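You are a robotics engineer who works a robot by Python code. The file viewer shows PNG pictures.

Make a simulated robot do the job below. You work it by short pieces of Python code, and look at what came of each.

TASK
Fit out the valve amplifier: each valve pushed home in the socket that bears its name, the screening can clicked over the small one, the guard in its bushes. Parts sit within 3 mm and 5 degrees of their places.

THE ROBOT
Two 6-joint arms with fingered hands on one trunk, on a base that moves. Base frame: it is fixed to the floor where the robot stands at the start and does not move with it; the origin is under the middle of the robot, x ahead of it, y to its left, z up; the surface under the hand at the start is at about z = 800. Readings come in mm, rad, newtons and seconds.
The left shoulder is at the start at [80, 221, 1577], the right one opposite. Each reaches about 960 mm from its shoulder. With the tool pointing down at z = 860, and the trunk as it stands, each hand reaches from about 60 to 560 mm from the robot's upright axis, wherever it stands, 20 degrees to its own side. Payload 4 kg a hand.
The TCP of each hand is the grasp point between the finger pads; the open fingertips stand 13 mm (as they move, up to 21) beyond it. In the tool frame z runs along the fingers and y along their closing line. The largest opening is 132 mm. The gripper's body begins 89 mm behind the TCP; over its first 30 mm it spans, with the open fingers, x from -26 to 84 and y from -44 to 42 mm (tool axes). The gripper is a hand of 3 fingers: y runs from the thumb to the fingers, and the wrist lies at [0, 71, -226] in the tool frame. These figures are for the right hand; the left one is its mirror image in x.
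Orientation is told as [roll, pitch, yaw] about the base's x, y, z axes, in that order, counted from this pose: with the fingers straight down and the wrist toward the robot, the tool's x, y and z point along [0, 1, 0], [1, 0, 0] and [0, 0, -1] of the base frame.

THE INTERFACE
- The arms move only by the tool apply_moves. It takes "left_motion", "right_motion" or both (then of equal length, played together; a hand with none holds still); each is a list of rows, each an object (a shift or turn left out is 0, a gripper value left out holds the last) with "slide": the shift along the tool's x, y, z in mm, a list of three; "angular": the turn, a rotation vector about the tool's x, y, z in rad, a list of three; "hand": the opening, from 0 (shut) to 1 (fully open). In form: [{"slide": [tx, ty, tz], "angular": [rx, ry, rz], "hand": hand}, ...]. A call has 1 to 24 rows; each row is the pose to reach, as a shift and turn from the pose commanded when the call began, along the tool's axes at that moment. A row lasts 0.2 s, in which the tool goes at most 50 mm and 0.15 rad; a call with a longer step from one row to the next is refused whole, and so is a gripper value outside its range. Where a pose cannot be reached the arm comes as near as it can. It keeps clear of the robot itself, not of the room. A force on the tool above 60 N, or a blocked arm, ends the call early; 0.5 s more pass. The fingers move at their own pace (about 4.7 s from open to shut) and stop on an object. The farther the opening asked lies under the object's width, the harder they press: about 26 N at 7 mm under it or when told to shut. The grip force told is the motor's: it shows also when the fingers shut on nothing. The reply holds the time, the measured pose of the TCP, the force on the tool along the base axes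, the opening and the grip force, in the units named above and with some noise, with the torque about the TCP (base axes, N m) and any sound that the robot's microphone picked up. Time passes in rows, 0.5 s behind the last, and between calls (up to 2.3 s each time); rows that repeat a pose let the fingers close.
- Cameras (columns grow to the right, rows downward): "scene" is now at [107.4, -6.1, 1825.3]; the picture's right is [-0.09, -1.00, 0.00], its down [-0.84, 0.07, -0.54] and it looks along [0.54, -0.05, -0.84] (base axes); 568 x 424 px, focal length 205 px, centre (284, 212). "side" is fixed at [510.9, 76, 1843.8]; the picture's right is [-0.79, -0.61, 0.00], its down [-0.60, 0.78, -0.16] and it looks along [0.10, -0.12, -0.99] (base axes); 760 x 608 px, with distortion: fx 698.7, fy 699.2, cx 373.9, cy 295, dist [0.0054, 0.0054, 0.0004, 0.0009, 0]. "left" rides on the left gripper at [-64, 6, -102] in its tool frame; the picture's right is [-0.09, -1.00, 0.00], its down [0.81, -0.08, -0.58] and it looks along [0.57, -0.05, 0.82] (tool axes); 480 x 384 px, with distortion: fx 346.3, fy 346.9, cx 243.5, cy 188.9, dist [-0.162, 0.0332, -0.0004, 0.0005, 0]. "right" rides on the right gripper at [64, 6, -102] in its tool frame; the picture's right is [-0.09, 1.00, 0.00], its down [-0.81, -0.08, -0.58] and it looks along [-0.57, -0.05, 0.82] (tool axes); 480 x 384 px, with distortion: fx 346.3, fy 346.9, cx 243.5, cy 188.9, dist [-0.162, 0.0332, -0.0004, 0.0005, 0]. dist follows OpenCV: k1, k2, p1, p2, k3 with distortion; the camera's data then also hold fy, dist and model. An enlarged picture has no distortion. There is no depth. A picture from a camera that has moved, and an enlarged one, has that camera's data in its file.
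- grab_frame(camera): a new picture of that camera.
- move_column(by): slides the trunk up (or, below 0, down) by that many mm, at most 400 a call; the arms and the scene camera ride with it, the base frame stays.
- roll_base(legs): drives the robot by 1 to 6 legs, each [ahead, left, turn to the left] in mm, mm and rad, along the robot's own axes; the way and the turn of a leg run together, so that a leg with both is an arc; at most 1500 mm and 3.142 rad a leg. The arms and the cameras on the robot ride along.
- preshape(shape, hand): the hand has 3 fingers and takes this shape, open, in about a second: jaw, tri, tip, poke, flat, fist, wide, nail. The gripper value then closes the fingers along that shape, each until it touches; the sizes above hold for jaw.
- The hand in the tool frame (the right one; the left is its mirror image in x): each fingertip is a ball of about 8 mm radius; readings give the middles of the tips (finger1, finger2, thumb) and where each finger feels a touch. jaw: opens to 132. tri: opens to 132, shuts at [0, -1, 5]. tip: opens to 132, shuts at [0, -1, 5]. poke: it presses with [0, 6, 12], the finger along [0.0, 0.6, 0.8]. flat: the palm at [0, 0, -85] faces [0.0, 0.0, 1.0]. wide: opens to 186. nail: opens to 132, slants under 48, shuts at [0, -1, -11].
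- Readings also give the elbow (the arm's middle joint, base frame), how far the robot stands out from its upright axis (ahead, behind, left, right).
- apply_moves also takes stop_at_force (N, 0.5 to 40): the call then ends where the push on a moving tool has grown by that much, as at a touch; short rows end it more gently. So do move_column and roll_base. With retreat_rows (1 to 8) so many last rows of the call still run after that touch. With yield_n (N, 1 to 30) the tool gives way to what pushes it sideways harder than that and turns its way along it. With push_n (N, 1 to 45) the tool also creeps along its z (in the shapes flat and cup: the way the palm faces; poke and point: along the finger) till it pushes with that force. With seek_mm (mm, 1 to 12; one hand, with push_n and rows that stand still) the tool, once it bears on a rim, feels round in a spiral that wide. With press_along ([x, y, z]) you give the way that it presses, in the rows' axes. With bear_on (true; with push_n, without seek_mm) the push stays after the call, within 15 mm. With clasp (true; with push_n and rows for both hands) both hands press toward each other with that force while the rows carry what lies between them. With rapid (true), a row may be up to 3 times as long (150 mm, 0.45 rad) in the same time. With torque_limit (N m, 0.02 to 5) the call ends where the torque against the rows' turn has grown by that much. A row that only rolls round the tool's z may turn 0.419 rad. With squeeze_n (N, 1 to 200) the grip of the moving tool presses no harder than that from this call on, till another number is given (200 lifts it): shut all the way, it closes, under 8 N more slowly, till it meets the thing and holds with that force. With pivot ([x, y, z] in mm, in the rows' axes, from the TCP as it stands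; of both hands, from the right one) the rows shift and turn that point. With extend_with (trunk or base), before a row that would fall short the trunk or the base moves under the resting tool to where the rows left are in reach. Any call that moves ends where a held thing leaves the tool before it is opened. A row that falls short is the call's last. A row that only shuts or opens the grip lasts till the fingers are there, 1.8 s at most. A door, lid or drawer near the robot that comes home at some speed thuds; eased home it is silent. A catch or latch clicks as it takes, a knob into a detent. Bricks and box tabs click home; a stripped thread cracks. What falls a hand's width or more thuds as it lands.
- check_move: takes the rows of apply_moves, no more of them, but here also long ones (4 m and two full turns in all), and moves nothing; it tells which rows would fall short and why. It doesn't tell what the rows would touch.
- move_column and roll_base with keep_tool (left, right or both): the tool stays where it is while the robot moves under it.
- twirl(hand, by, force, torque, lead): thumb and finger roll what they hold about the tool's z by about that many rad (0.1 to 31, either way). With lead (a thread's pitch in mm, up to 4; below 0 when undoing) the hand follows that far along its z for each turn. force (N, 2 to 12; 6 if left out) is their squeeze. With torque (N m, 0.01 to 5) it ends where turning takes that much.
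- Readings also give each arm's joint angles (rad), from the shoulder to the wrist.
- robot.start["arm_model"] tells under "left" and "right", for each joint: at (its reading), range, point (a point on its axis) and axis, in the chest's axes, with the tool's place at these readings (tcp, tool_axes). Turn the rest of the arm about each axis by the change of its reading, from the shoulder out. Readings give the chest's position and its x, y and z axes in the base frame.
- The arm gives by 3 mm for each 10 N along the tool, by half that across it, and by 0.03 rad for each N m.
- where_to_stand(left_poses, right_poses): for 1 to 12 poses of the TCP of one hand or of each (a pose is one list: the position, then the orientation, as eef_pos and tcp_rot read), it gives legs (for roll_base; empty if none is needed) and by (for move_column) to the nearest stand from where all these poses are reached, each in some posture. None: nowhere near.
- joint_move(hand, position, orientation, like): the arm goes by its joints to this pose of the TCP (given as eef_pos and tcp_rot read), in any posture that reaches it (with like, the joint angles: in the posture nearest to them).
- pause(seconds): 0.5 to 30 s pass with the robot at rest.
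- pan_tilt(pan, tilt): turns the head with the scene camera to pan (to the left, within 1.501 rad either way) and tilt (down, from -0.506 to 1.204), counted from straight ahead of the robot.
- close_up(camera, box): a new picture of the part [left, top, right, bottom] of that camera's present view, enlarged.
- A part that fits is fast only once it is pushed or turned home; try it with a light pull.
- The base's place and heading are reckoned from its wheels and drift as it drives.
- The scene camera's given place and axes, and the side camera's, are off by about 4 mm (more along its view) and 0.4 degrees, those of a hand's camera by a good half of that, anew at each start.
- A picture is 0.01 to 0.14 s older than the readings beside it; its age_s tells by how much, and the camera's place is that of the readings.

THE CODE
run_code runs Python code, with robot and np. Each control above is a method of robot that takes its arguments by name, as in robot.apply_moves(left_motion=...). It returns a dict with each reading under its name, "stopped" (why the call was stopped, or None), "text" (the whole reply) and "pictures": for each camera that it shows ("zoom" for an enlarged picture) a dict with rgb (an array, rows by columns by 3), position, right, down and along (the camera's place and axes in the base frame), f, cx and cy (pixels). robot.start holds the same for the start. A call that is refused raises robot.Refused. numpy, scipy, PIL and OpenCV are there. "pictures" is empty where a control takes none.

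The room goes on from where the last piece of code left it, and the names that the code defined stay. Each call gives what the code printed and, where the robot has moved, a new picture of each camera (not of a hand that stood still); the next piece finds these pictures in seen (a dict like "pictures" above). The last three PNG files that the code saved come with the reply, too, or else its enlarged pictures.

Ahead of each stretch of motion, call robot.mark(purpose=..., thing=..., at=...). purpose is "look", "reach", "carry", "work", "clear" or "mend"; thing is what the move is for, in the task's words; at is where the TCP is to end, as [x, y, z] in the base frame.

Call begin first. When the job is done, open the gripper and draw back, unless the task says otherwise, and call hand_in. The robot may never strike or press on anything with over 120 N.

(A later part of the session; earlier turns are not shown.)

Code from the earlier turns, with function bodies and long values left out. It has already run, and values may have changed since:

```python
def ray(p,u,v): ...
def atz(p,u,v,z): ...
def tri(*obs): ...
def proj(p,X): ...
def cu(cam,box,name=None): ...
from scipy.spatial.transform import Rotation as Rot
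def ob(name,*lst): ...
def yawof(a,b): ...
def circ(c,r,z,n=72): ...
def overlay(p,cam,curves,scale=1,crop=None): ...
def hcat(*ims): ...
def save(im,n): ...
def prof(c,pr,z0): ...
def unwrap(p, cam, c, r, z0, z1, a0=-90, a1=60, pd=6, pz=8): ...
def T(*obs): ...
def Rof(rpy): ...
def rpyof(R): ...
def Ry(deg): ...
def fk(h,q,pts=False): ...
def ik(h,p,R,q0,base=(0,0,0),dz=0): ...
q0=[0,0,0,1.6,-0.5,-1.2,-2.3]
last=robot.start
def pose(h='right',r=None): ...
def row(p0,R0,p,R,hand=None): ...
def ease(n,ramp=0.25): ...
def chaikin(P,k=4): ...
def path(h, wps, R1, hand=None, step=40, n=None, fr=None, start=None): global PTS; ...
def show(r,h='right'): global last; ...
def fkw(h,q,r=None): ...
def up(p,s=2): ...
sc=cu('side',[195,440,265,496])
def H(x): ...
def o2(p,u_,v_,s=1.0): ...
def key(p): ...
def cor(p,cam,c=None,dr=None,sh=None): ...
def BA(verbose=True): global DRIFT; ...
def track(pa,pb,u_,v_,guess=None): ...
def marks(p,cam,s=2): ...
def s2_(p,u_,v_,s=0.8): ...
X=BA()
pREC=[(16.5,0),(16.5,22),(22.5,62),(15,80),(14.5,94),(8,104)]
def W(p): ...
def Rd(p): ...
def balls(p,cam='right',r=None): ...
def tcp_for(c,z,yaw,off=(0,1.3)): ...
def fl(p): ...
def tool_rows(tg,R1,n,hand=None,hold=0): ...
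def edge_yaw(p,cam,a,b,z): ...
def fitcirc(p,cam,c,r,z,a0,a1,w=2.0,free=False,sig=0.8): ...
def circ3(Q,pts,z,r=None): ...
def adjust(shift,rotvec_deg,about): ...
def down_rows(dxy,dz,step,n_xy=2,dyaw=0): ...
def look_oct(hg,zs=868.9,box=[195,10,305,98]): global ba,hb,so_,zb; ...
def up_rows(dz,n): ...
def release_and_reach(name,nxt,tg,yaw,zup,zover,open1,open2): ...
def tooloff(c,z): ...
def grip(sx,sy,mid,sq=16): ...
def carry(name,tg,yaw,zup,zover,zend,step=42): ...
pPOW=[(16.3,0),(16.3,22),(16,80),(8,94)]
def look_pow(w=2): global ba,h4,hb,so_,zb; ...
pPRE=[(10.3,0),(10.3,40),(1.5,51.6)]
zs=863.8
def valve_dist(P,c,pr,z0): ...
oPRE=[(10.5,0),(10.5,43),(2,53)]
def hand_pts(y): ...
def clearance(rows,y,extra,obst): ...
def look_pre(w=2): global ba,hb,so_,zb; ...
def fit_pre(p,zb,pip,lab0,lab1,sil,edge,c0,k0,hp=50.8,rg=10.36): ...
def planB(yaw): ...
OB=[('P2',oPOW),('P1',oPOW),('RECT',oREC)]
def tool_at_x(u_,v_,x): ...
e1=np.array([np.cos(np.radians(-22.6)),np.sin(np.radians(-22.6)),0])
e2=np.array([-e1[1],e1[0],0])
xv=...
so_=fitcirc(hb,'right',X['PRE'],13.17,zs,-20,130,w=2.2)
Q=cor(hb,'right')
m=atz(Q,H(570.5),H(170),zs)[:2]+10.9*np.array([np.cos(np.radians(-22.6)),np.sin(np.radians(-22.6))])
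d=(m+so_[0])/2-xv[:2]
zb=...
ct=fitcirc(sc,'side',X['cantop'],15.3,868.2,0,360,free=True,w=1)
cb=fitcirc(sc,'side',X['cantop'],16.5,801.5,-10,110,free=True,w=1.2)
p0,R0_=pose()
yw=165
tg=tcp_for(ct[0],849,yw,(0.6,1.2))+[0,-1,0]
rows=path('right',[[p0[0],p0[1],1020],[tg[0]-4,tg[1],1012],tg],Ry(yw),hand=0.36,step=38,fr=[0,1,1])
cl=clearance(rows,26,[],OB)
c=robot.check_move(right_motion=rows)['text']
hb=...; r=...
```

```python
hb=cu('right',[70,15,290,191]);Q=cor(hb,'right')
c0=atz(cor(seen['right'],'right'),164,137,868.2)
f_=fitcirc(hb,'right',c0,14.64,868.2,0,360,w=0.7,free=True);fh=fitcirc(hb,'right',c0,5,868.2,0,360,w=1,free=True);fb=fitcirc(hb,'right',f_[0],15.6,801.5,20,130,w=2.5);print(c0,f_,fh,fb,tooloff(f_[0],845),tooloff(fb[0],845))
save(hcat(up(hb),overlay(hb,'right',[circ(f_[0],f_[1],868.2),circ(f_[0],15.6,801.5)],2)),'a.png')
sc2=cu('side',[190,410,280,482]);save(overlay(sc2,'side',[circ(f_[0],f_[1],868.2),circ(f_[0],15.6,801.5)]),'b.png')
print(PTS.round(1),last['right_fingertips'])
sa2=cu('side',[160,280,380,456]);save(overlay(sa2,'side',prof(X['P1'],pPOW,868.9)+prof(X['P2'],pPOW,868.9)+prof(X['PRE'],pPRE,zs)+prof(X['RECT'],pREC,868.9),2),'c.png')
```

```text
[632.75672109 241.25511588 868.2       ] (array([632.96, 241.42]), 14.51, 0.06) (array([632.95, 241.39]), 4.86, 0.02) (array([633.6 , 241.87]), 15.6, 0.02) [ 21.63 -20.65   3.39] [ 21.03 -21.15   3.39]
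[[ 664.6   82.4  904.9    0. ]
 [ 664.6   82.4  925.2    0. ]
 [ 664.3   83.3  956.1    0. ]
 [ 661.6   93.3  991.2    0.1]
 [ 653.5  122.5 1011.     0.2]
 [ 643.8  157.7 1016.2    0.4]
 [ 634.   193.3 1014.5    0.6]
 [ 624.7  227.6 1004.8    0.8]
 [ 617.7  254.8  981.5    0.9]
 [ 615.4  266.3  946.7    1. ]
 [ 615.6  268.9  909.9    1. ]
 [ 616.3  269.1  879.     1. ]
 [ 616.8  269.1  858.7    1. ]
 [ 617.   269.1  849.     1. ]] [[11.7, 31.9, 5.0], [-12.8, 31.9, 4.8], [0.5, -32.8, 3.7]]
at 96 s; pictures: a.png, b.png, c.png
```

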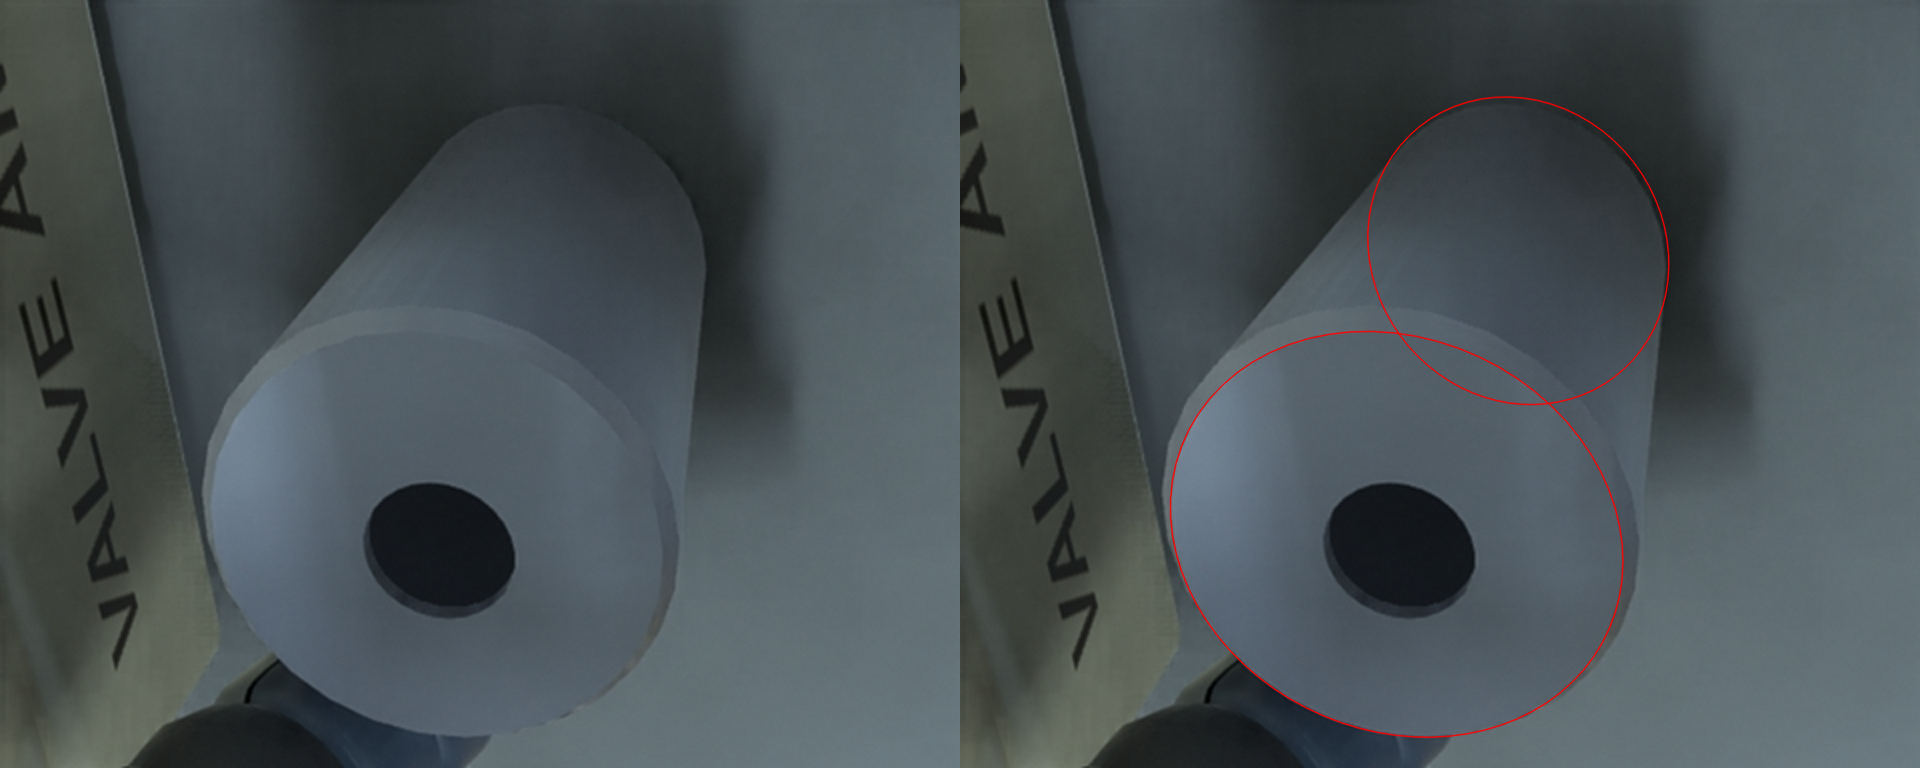

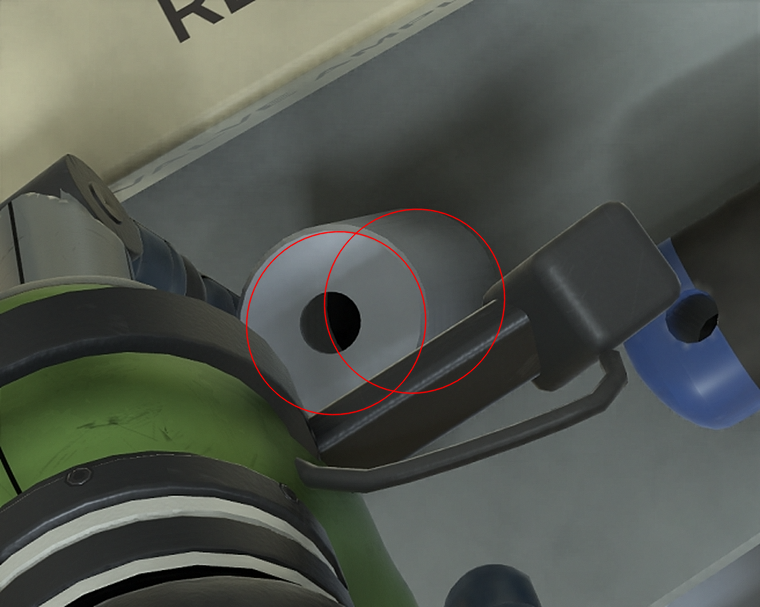

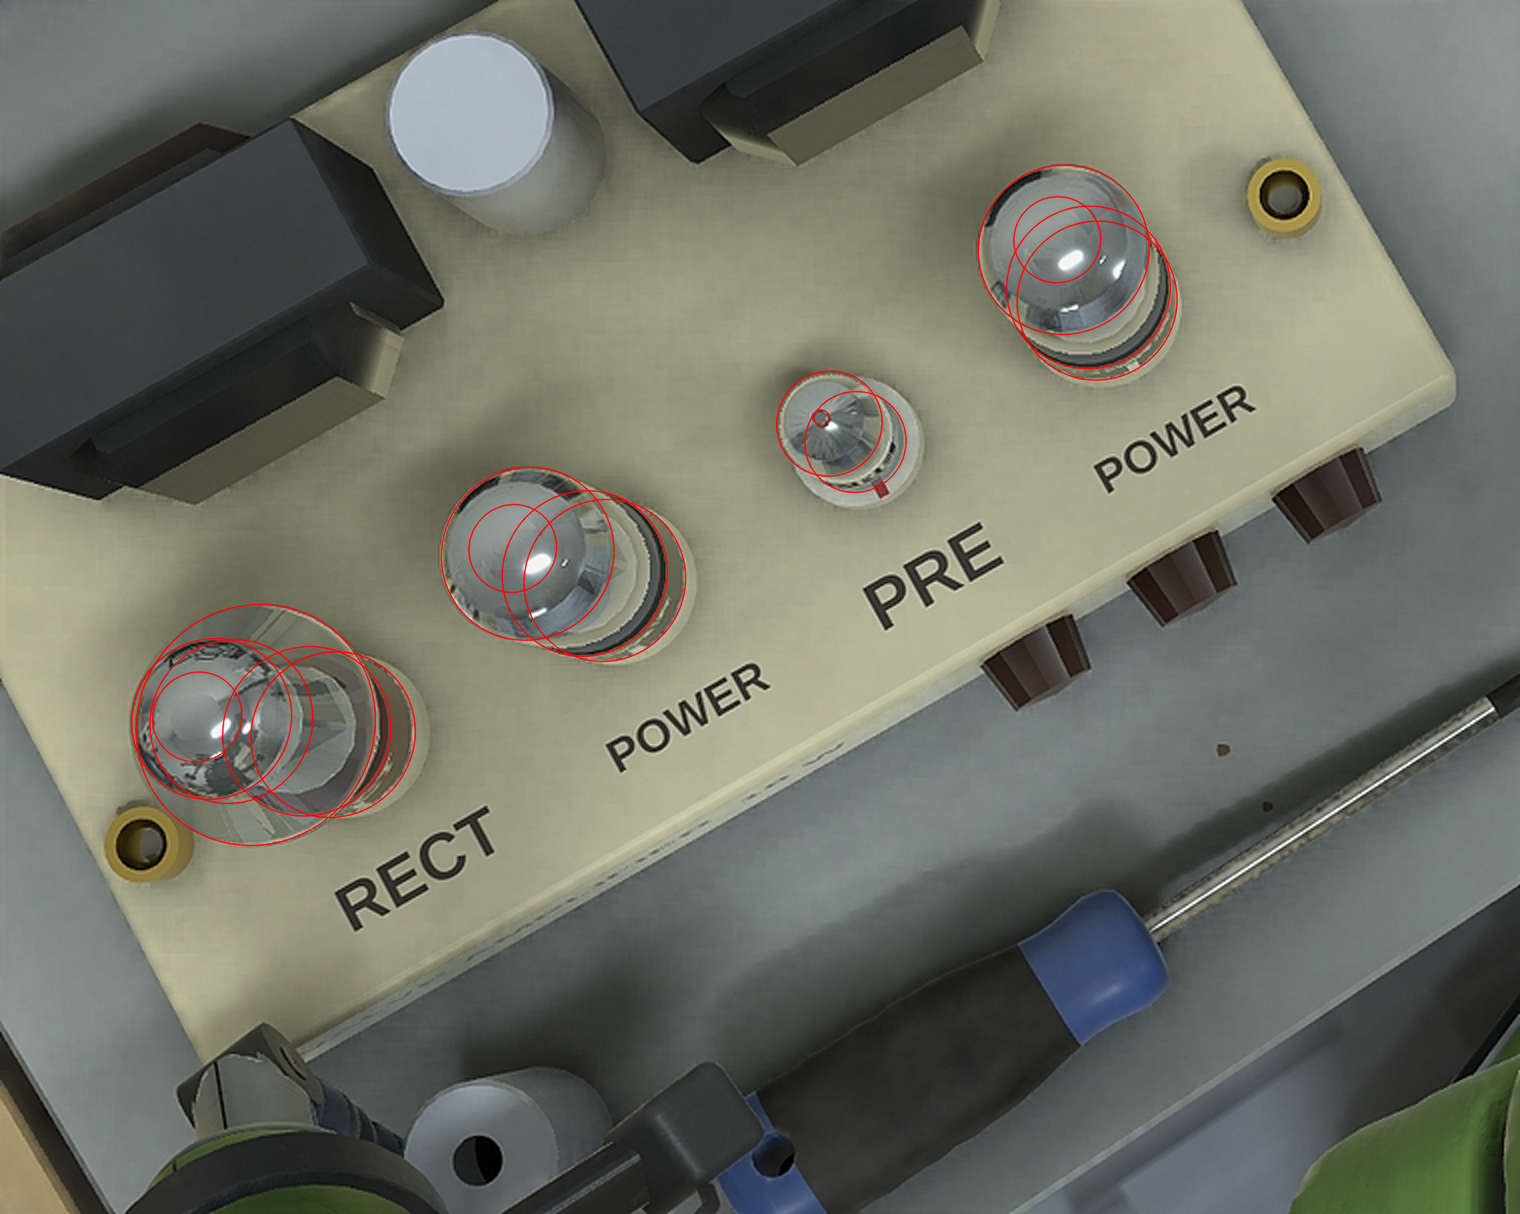

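```python
p0,R0_=pose()
steps=[((1,-8,-6),.36),((6,-15,-11),.36),((13,-19.5,-12),.31),((18,-21,-12),.31),((20,-21.3,-11.5),.31)]
robot.mark(purpose='mend',thing='screening can',at=fl(p0+R0_@steps[-1][0]))
r=robot.apply_moves(right_motion=[{'slide':list(map(float,s)),'hand':h} for s,h in steps],stop_at_force=4);show(r);print(p0+R0_@steps[-1][0])
def look_can(ztop,c0,w=2):
    global f_,fb,hb
    hb=cu('right',[140,45,370,229])
    fh=fitcirc(hb,'right',c0,4.87,ztop,0,360,w=3.2)
    f_=fitcirc(hb,'right',fh[0],14.55,ztop,0,360,w=0.6,free=True);yw_=np.degrees(last['right_tcp_rot'][2])-90
    fb=fitcirc(hb,'right',f_[0],15.6,ztop-66.7,yw_-55,yw_+55,w=w);print(fh,f_,fb,tooloff(f_[0],ztop),tooloff(fb[0],ztop-66.7))
    save(hcat(up(hb),overlay(hb,'right',[circ(f_[0],f_[1],ztop),circ(fb[0],15.6,ztop-66.7)],2)),'a.png')
look_can(868.2,f_[0])
```

```text
t 98.4 stopped None | pos [631.6, 245.5, 860.7] rot [ -0.4   -0.29 165.01] F [0.3, -0.3, -0.3] M [0.0, 0.01, 0.0] gap 40.7 grip 0.1
   right joints allow a turn about the tool's z of [0.524, -1.047]
[632.34296917 243.50184732 859.89321461]
(array([633.1 , 240.47]), 4.87, 0.03) (array([633.1 , 240.48]), 14.44, 0.04) (array([633.52, 241.23]), 15.6, 0.02) [ 4.11 -0.85 -7.53] [ 3.75 -1.4  59.17]
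at 98 s; pictures: scene, right, side, a.png
```

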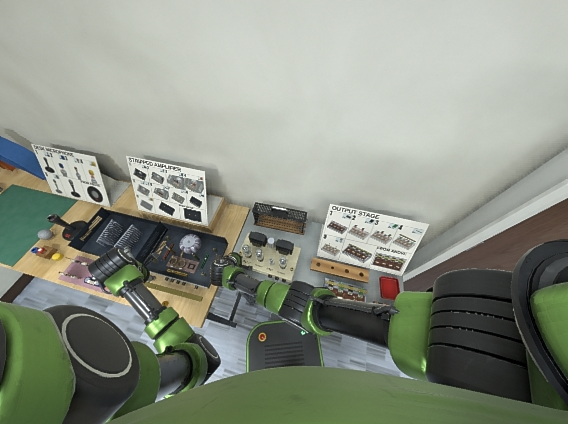

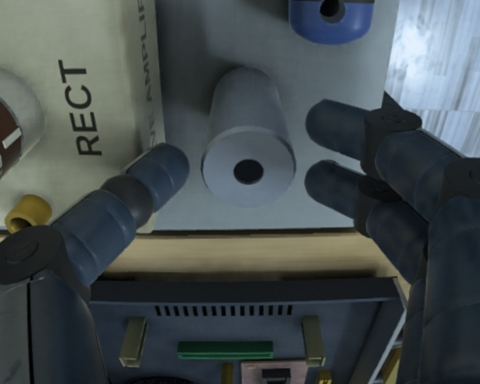

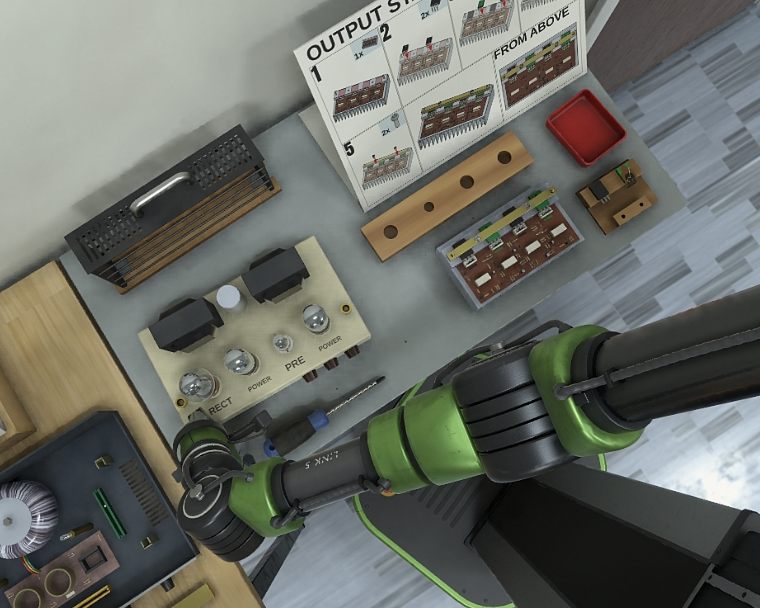

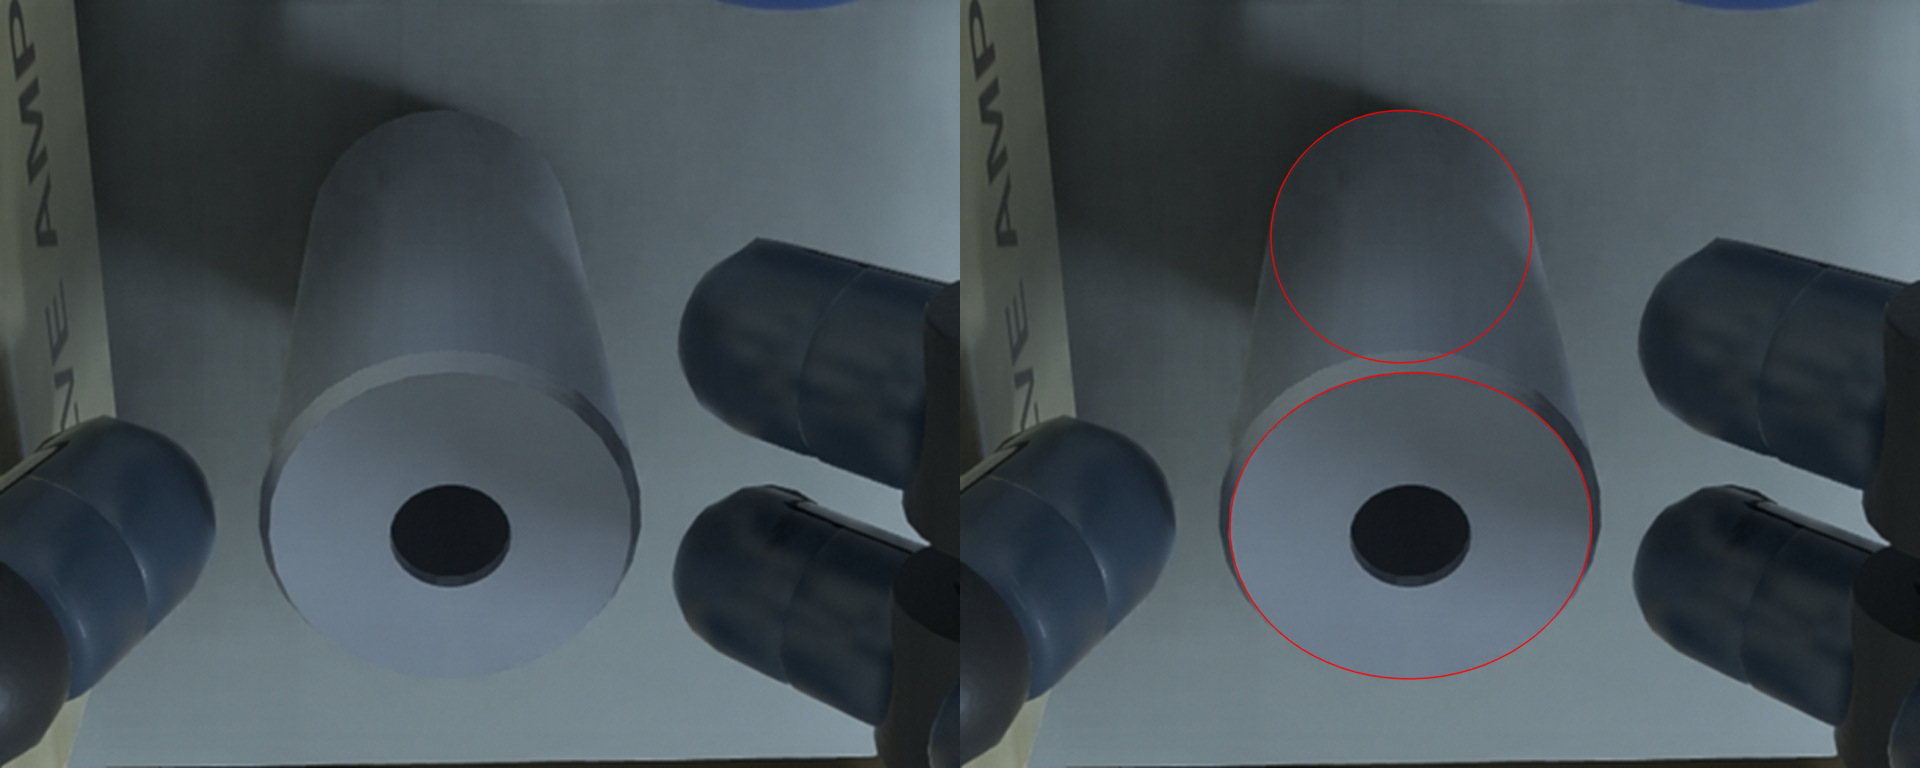

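```python
robot.mark(purpose='reach',thing='screening can',at=fl(pose()[0]+pose()[1]@[2.7,-1.8,0]))
r=robot.apply_moves(right_motion=[{'slide':[2.7,-1.8,0],'hand':0.28},{'slide':[2.7,-1.8,0],'hand':0.0}],squeeze_n=18);show(r)
hg=last['right_eef_pos'][2]-801.5
look_can(868.2,f_[0])
```

```text
t 100.0 stopped None | pos [632.5, 240.8, 860.3] rot [ -0.4   -0.29 165.01] F [-0.6, 0.3, 0.7] M [-0.02, -0.03, 0.03] gap 25.2 grip 18.4
   right_touch [[9.2, 14.5, 5.2], [-8.9, 16.1, 5.7], [-0.1, -12.7, 3.1]]
   right joints allow a turn about the tool's z of [0.524, -1.047]
(array([633.83, 242.53]), 4.87, 0.04) (array([633.9 , 242.53]), 14.59, 0.09) (array([636.33, 242.53]), 15.6, 0.07) [-2.38  0.99 -7.88] [-2.54 -1.69 58.81]
at 100 s; pictures: scene, right, side, a.png
```

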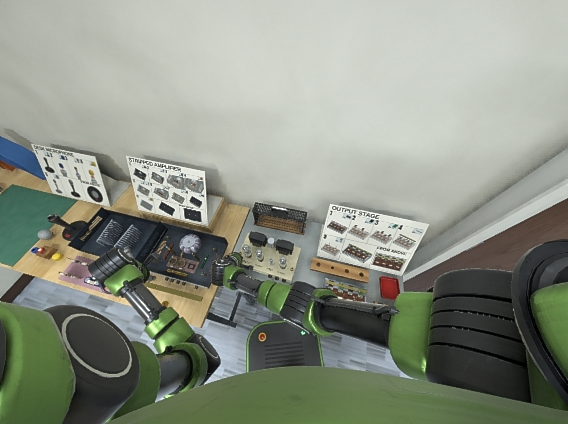

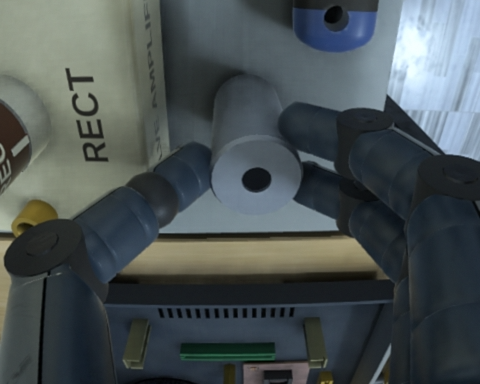

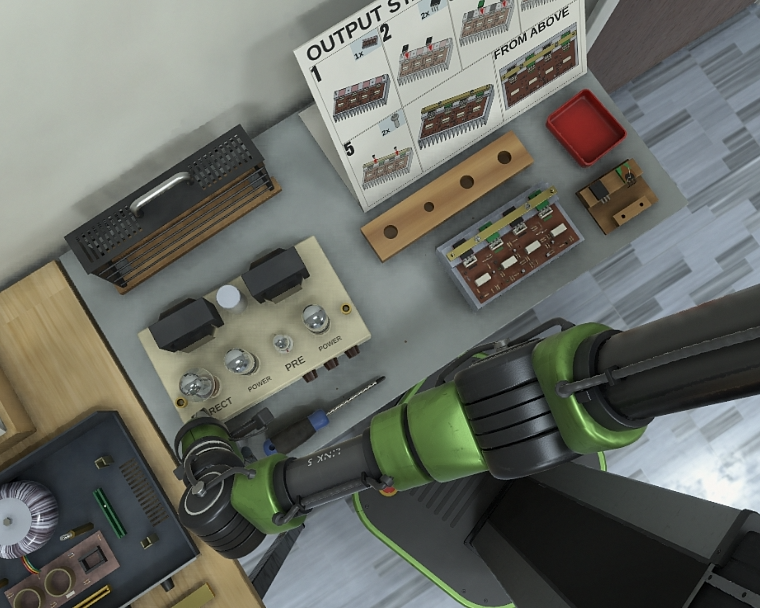

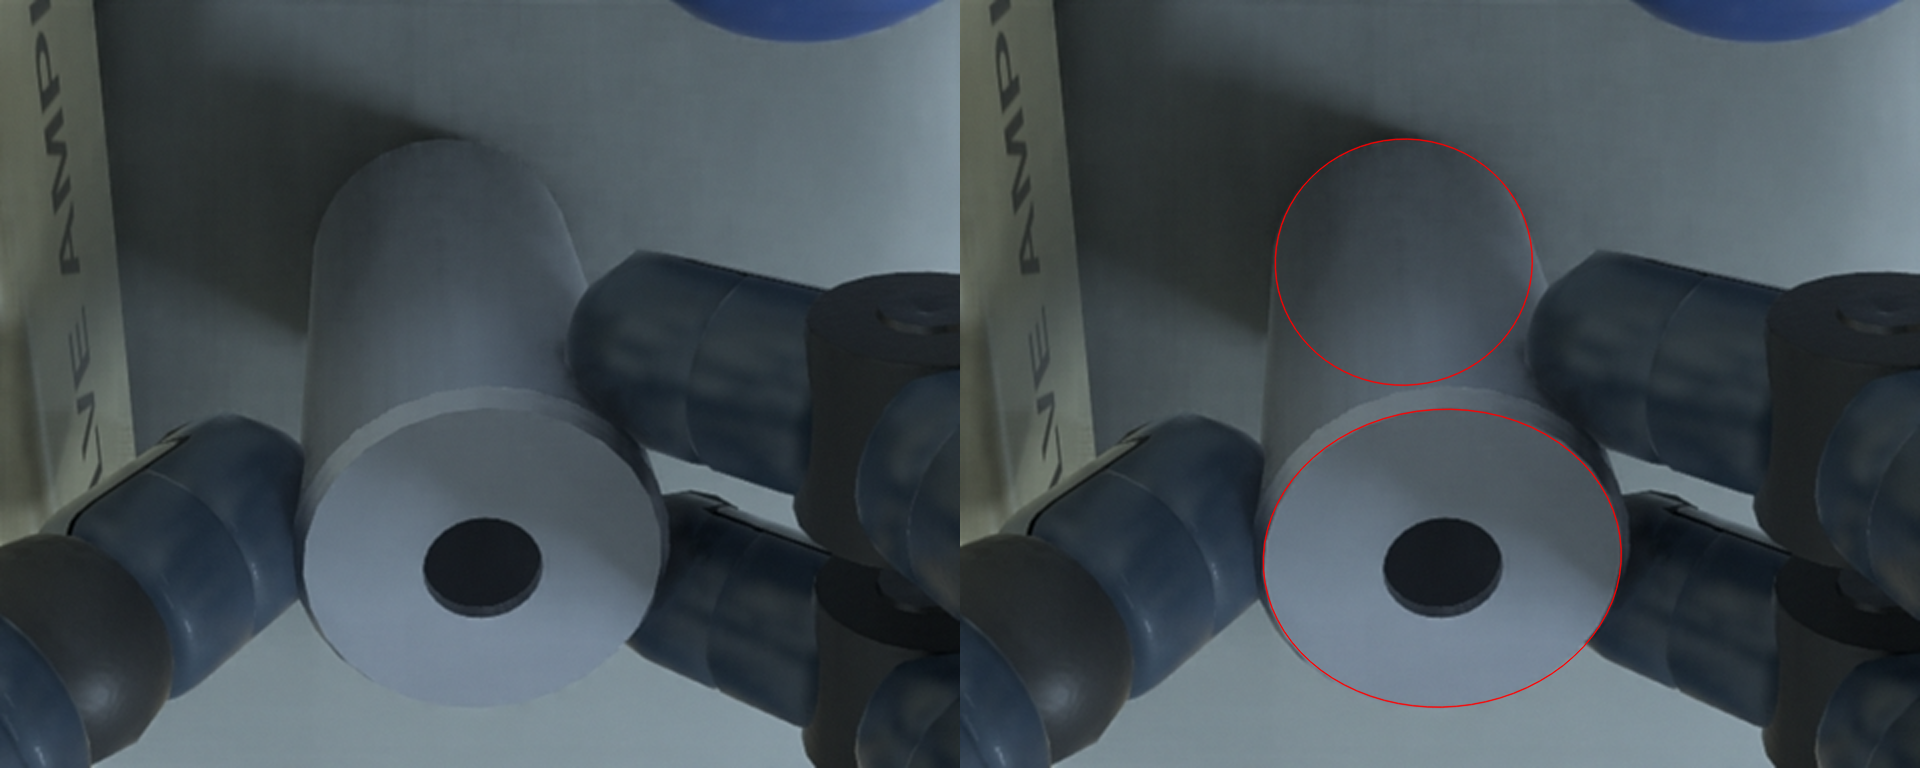

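```python
top=np.array([-3.1,0.9,-7.9]);off=np.array([-2.5,-1.7,58.8]);yw=134
ax=Ry(yw)@(top-off);ax/=np.linalg.norm(ax);R1=Rot.from_rotvec(np.cross(ax,[0,0,1])).as_matrix()@Ry(yw)
tg=Rd([*X['PRE'][:2],923])-R1@off+[-1,0.5,0]
p0,R0_=pose()
rows=path('right',[p0+[-3,0,125],tg-62*e1+8*e2+[0,0,24],tg+[0,0,22],tg],R1,step=30,fr=[0,0.9,1,1])
cl=clearance(rows,20,[[-2.5,0,z_,16] for z_ in (0,15,30,45)]+[[-2.5+11*np.cos(a),-1.7+11*np.sin(a),55,5] for a in np.arange(8)*np.pi/4],OB+[('PRE',oPRE)]);c=robot.check_move(right_motion=rows)['text'];print(len(rows),cl,c)
assert c.startswith('every row') and min(v[0] for v in cl.values())>7
robot.mark(purpose='carry',thing='screening can',at=fl([tg[0],tg[1],912]))
r=robot.apply_moves(right_motion=rows);show(r);print(tg)
zb=last['right_eef_pos'][2]-hg
look_can(zb+66.7,W(pose()[0]+pose()[1]@top))
hs=cu('right',[185,0,305,96]);so_=fitcirc(hs,'right',X['PRE'],13.17,zs,-30,120,w=2);print(so_,zb)
save(hcat(up(hs),overlay(hs,'right',[circ(so_[0],13.17,zs),circ(fb[0],15.6,zb)]+prof(so_[0],pPRE,zs),2)),'b.png')
```

```text
13 {'P2': (24.8, 13.0), 'P1': (24.1, 11.6), 'RECT': (4.6, 2.4), 'PRE': (4.1, 13.0)} every row is in reach
right fingertips at the last pose, as now bent (base frame): [[637.0, 89.0, 979.0], [653.0, 107.0, 979.0], [672.0, 70.0, 979.0]]
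Traceback (most recent call last):
  File "code63", line 8, in <module>
    assert c.startswith('every row') and min(v[0] for v in cl.values())>7
           ^^^^^^^^^^^^^^^^^^^^^^^^^^^^^^^^^^^^^^^^^^^^^^^^^^^^^^^^^^^^^^
AssertionError
at 100 s; pictures: scene, side
```

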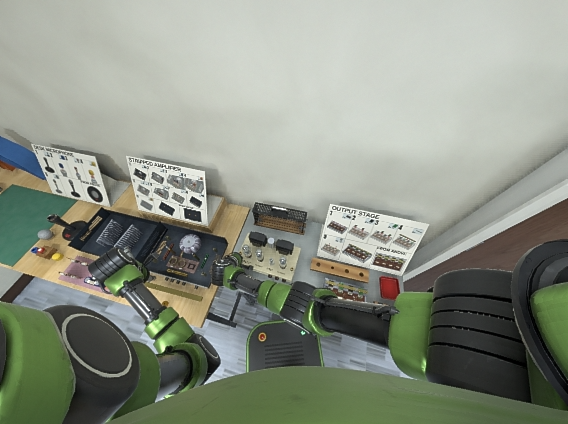

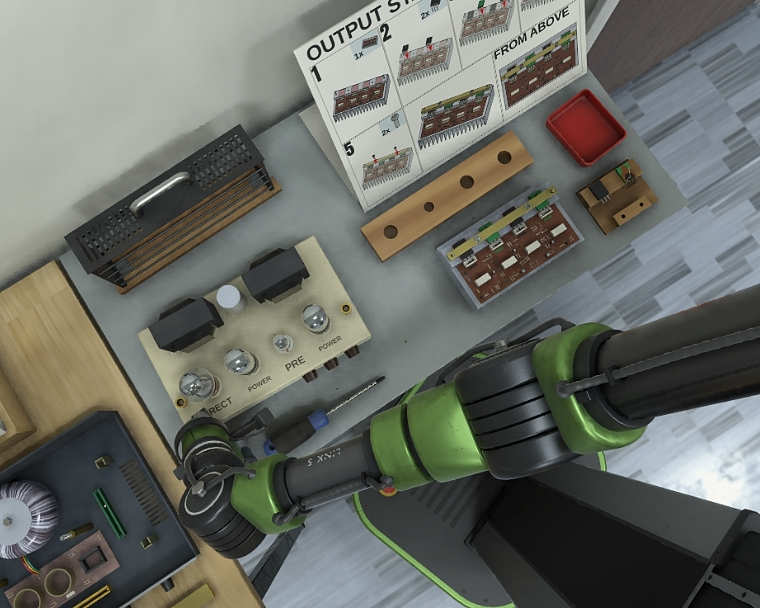

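```python
tg=Rd([*X['PRE'][:2],926])-R1@off+[-1,0.5,0]
rows=path('right',[p0-38*e1+[0,0,125],tg-62*e1+8*e2+[0,0,24],tg+[0,0,20],tg],R1,step=27,fr=[0,0.9,1,1])
cl=clearance(rows,20,[[-2.5,0,z_,16] for z_ in (0,15,30,42)]+[[-2.5+11*np.cos(a),-1.7+11*np.sin(a),55,5] for a in np.arange(8)*np.pi/4],OB+[('PRE',oPRE)]);c=robot.check_move(right_motion=rows)['text'];print(len(rows),cl,c)
assert c.startswith('every row') and min(v[0] for v in cl.values())>7
robot.mark(purpose='carry',thing='screening can',at=fl([tg[0],tg[1],912]))
r=robot.apply_moves(right_motion=rows);show(r);print(tg)
zb=last['right_eef_pos'][2]-hg
look_can(zb+66.7,W(pose()[0]+pose()[1]@top))
hs=cu('right',[185,0,305,96]);so_=fitcirc(hs,'right',X['PRE'],13.17,zs,-30,120,w=2);print(so_,zb)
save(hcat(up(hs),overlay(hs,'right',[circ(so_[0],13.17,zs),circ(fb[0],15.6,zb)]+prof(so_[0],pPRE,zs),2)),'b.png')
```

```text
15 {'P2': (25.0, 15.0), 'P1': (24.3, 14.0), 'RECT': (10.3, 0.0), 'PRE': (9.9, 15.0)} every row is in reach
right fingertips at the last pose, as now bent (base frame): [[637.0, 89.0, 982.0], [653.0, 107.0, 982.0], [673.0, 70.0, 982.0]]
t 103.5 stopped None | pos [659.9, 83.4, 986.7] rot [ -0.17  -2.01 133.96] F [-0.5, 0.4, -0.3] M [-0.01, 0.01, 0.06] gap 25.3 grip 17.6
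   right_touch [[8.8, 14.1, 5.1], [-8.2, 15.8, 5.0], [-0.4, -13.3, 3.3]]
   right joints allow a turn about the tool's z of [0.524, -1.222]
[659.2084895   83.73034734 984.79676117]
(array([661.25,  84.94]), 4.87, 0.02) (array([661.27,  84.93]), 14.48, 0.04) (array([661.91,  84.83]), 15.6, 0.08) [-1.19  2.29 -7.82] [-1.38 -0.56 58.82]
(array([662.69,  83.56]), 13.17, 0.1) 927.9000000000001
at 104 s; pictures: scene, right, side, a.png, b.png
```

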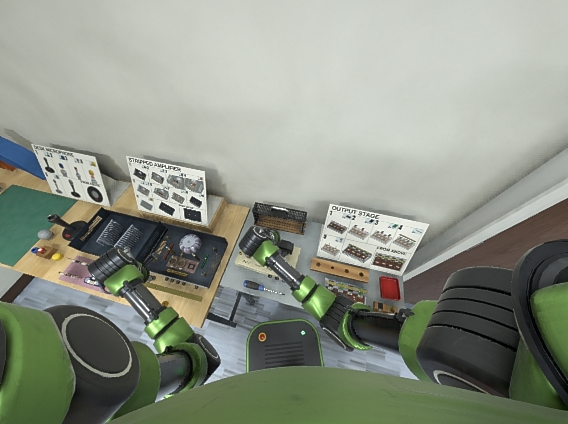

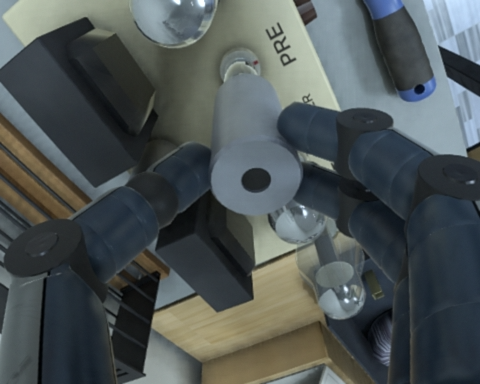

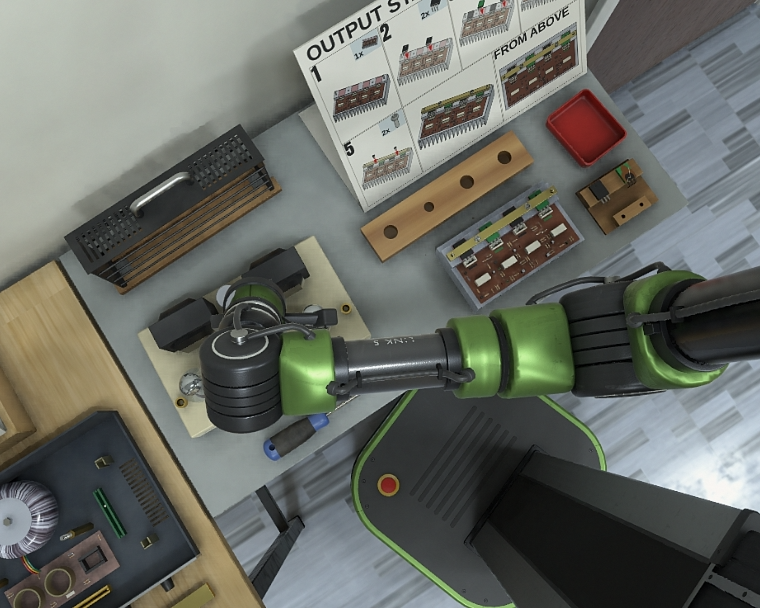

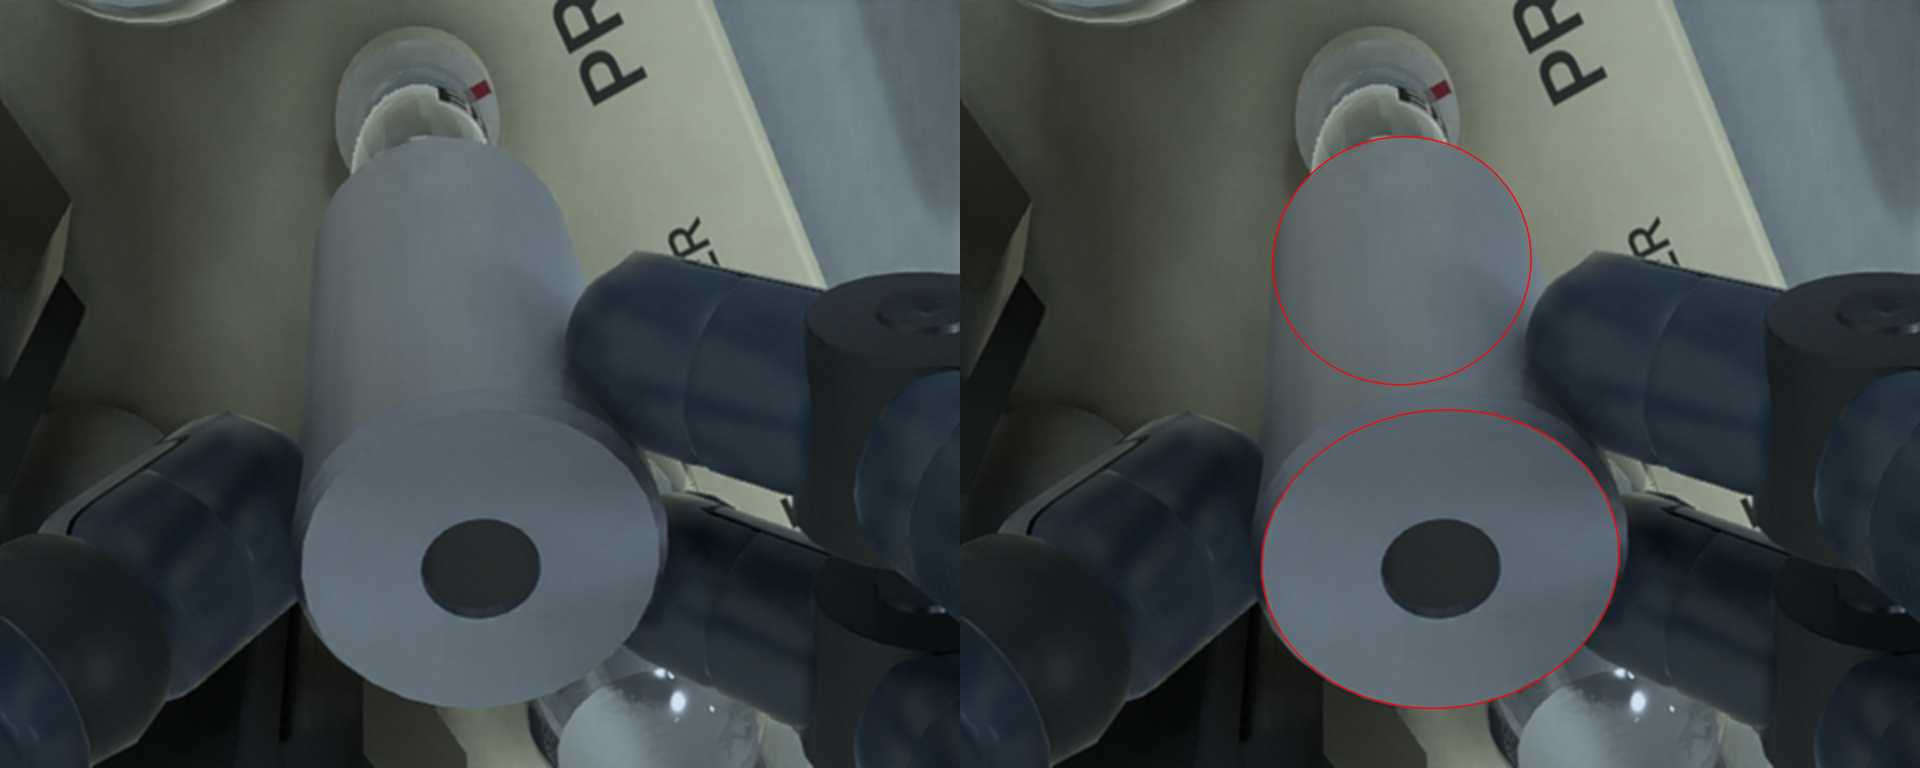

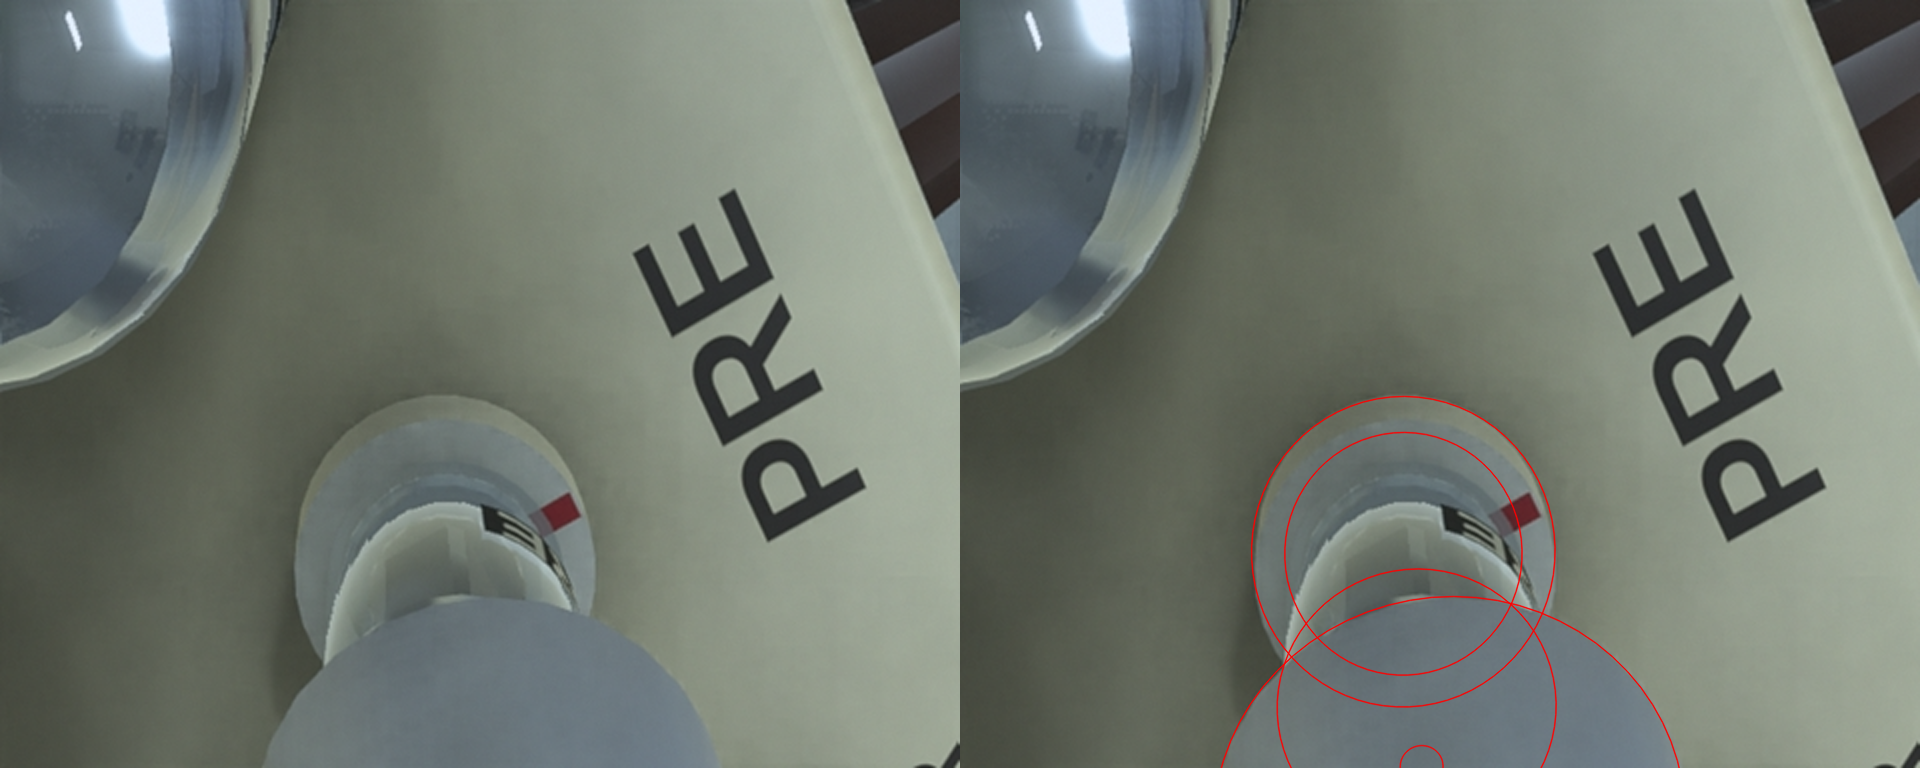

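```python
so_=fitcirc(hs,'right',[664.1,85.0],13.17,zs,-30,120,w=0.6);d=so_[0]-fb[0];print(so_,d)
r=robot.apply_moves(right_motion=down_rows(d*0.7,58,4.8,n_xy=3),stop_at_force=3);show(r)
def can_vs_socket():
    global zb,hs,so_,fb
    zb=last['right_eef_pos'][2]-hg
    hs=cu('right',[185,35,305,131]);c=W(pose()[0]+pose()[1]@[-1.4,-0.6,58.8])
    fb=fitcirc(hs,'right',c,15.6,zb,-20,110,w=1.5)
    print(fb,zb);save(hcat(up(hs),overlay(hs,'right',[circ(fb[0],13.17,zs),circ(fb[0],13.17,853.7),circ(fb[0],15.6,zb)],2)),'b.png')
can_vs_socket()
```

```text
(array([664.05,  84.81]), 13.17, 0.04) [ 2.14 -0.02]
t 106.6 stopped None | pos [660.4, 84.1, 930.0] rot [ -0.17  -2.01 133.96] F [-0.4, -0.2, -0.1] M [0.0, -0.03, -0.01] gap 25.4 grip 17.9
   right_touch [[9.2, 14.6, 4.6], [-9.1, 16.2, 4.3], [0.6, -13.6, 3.2]]
   right joints allow a turn about the tool's z of [0.873, -1.222]
(array([662.92,  84.64]), 15.6, 0.11) 871.2
at 107 s; pictures: scene, right, side, b.png
```

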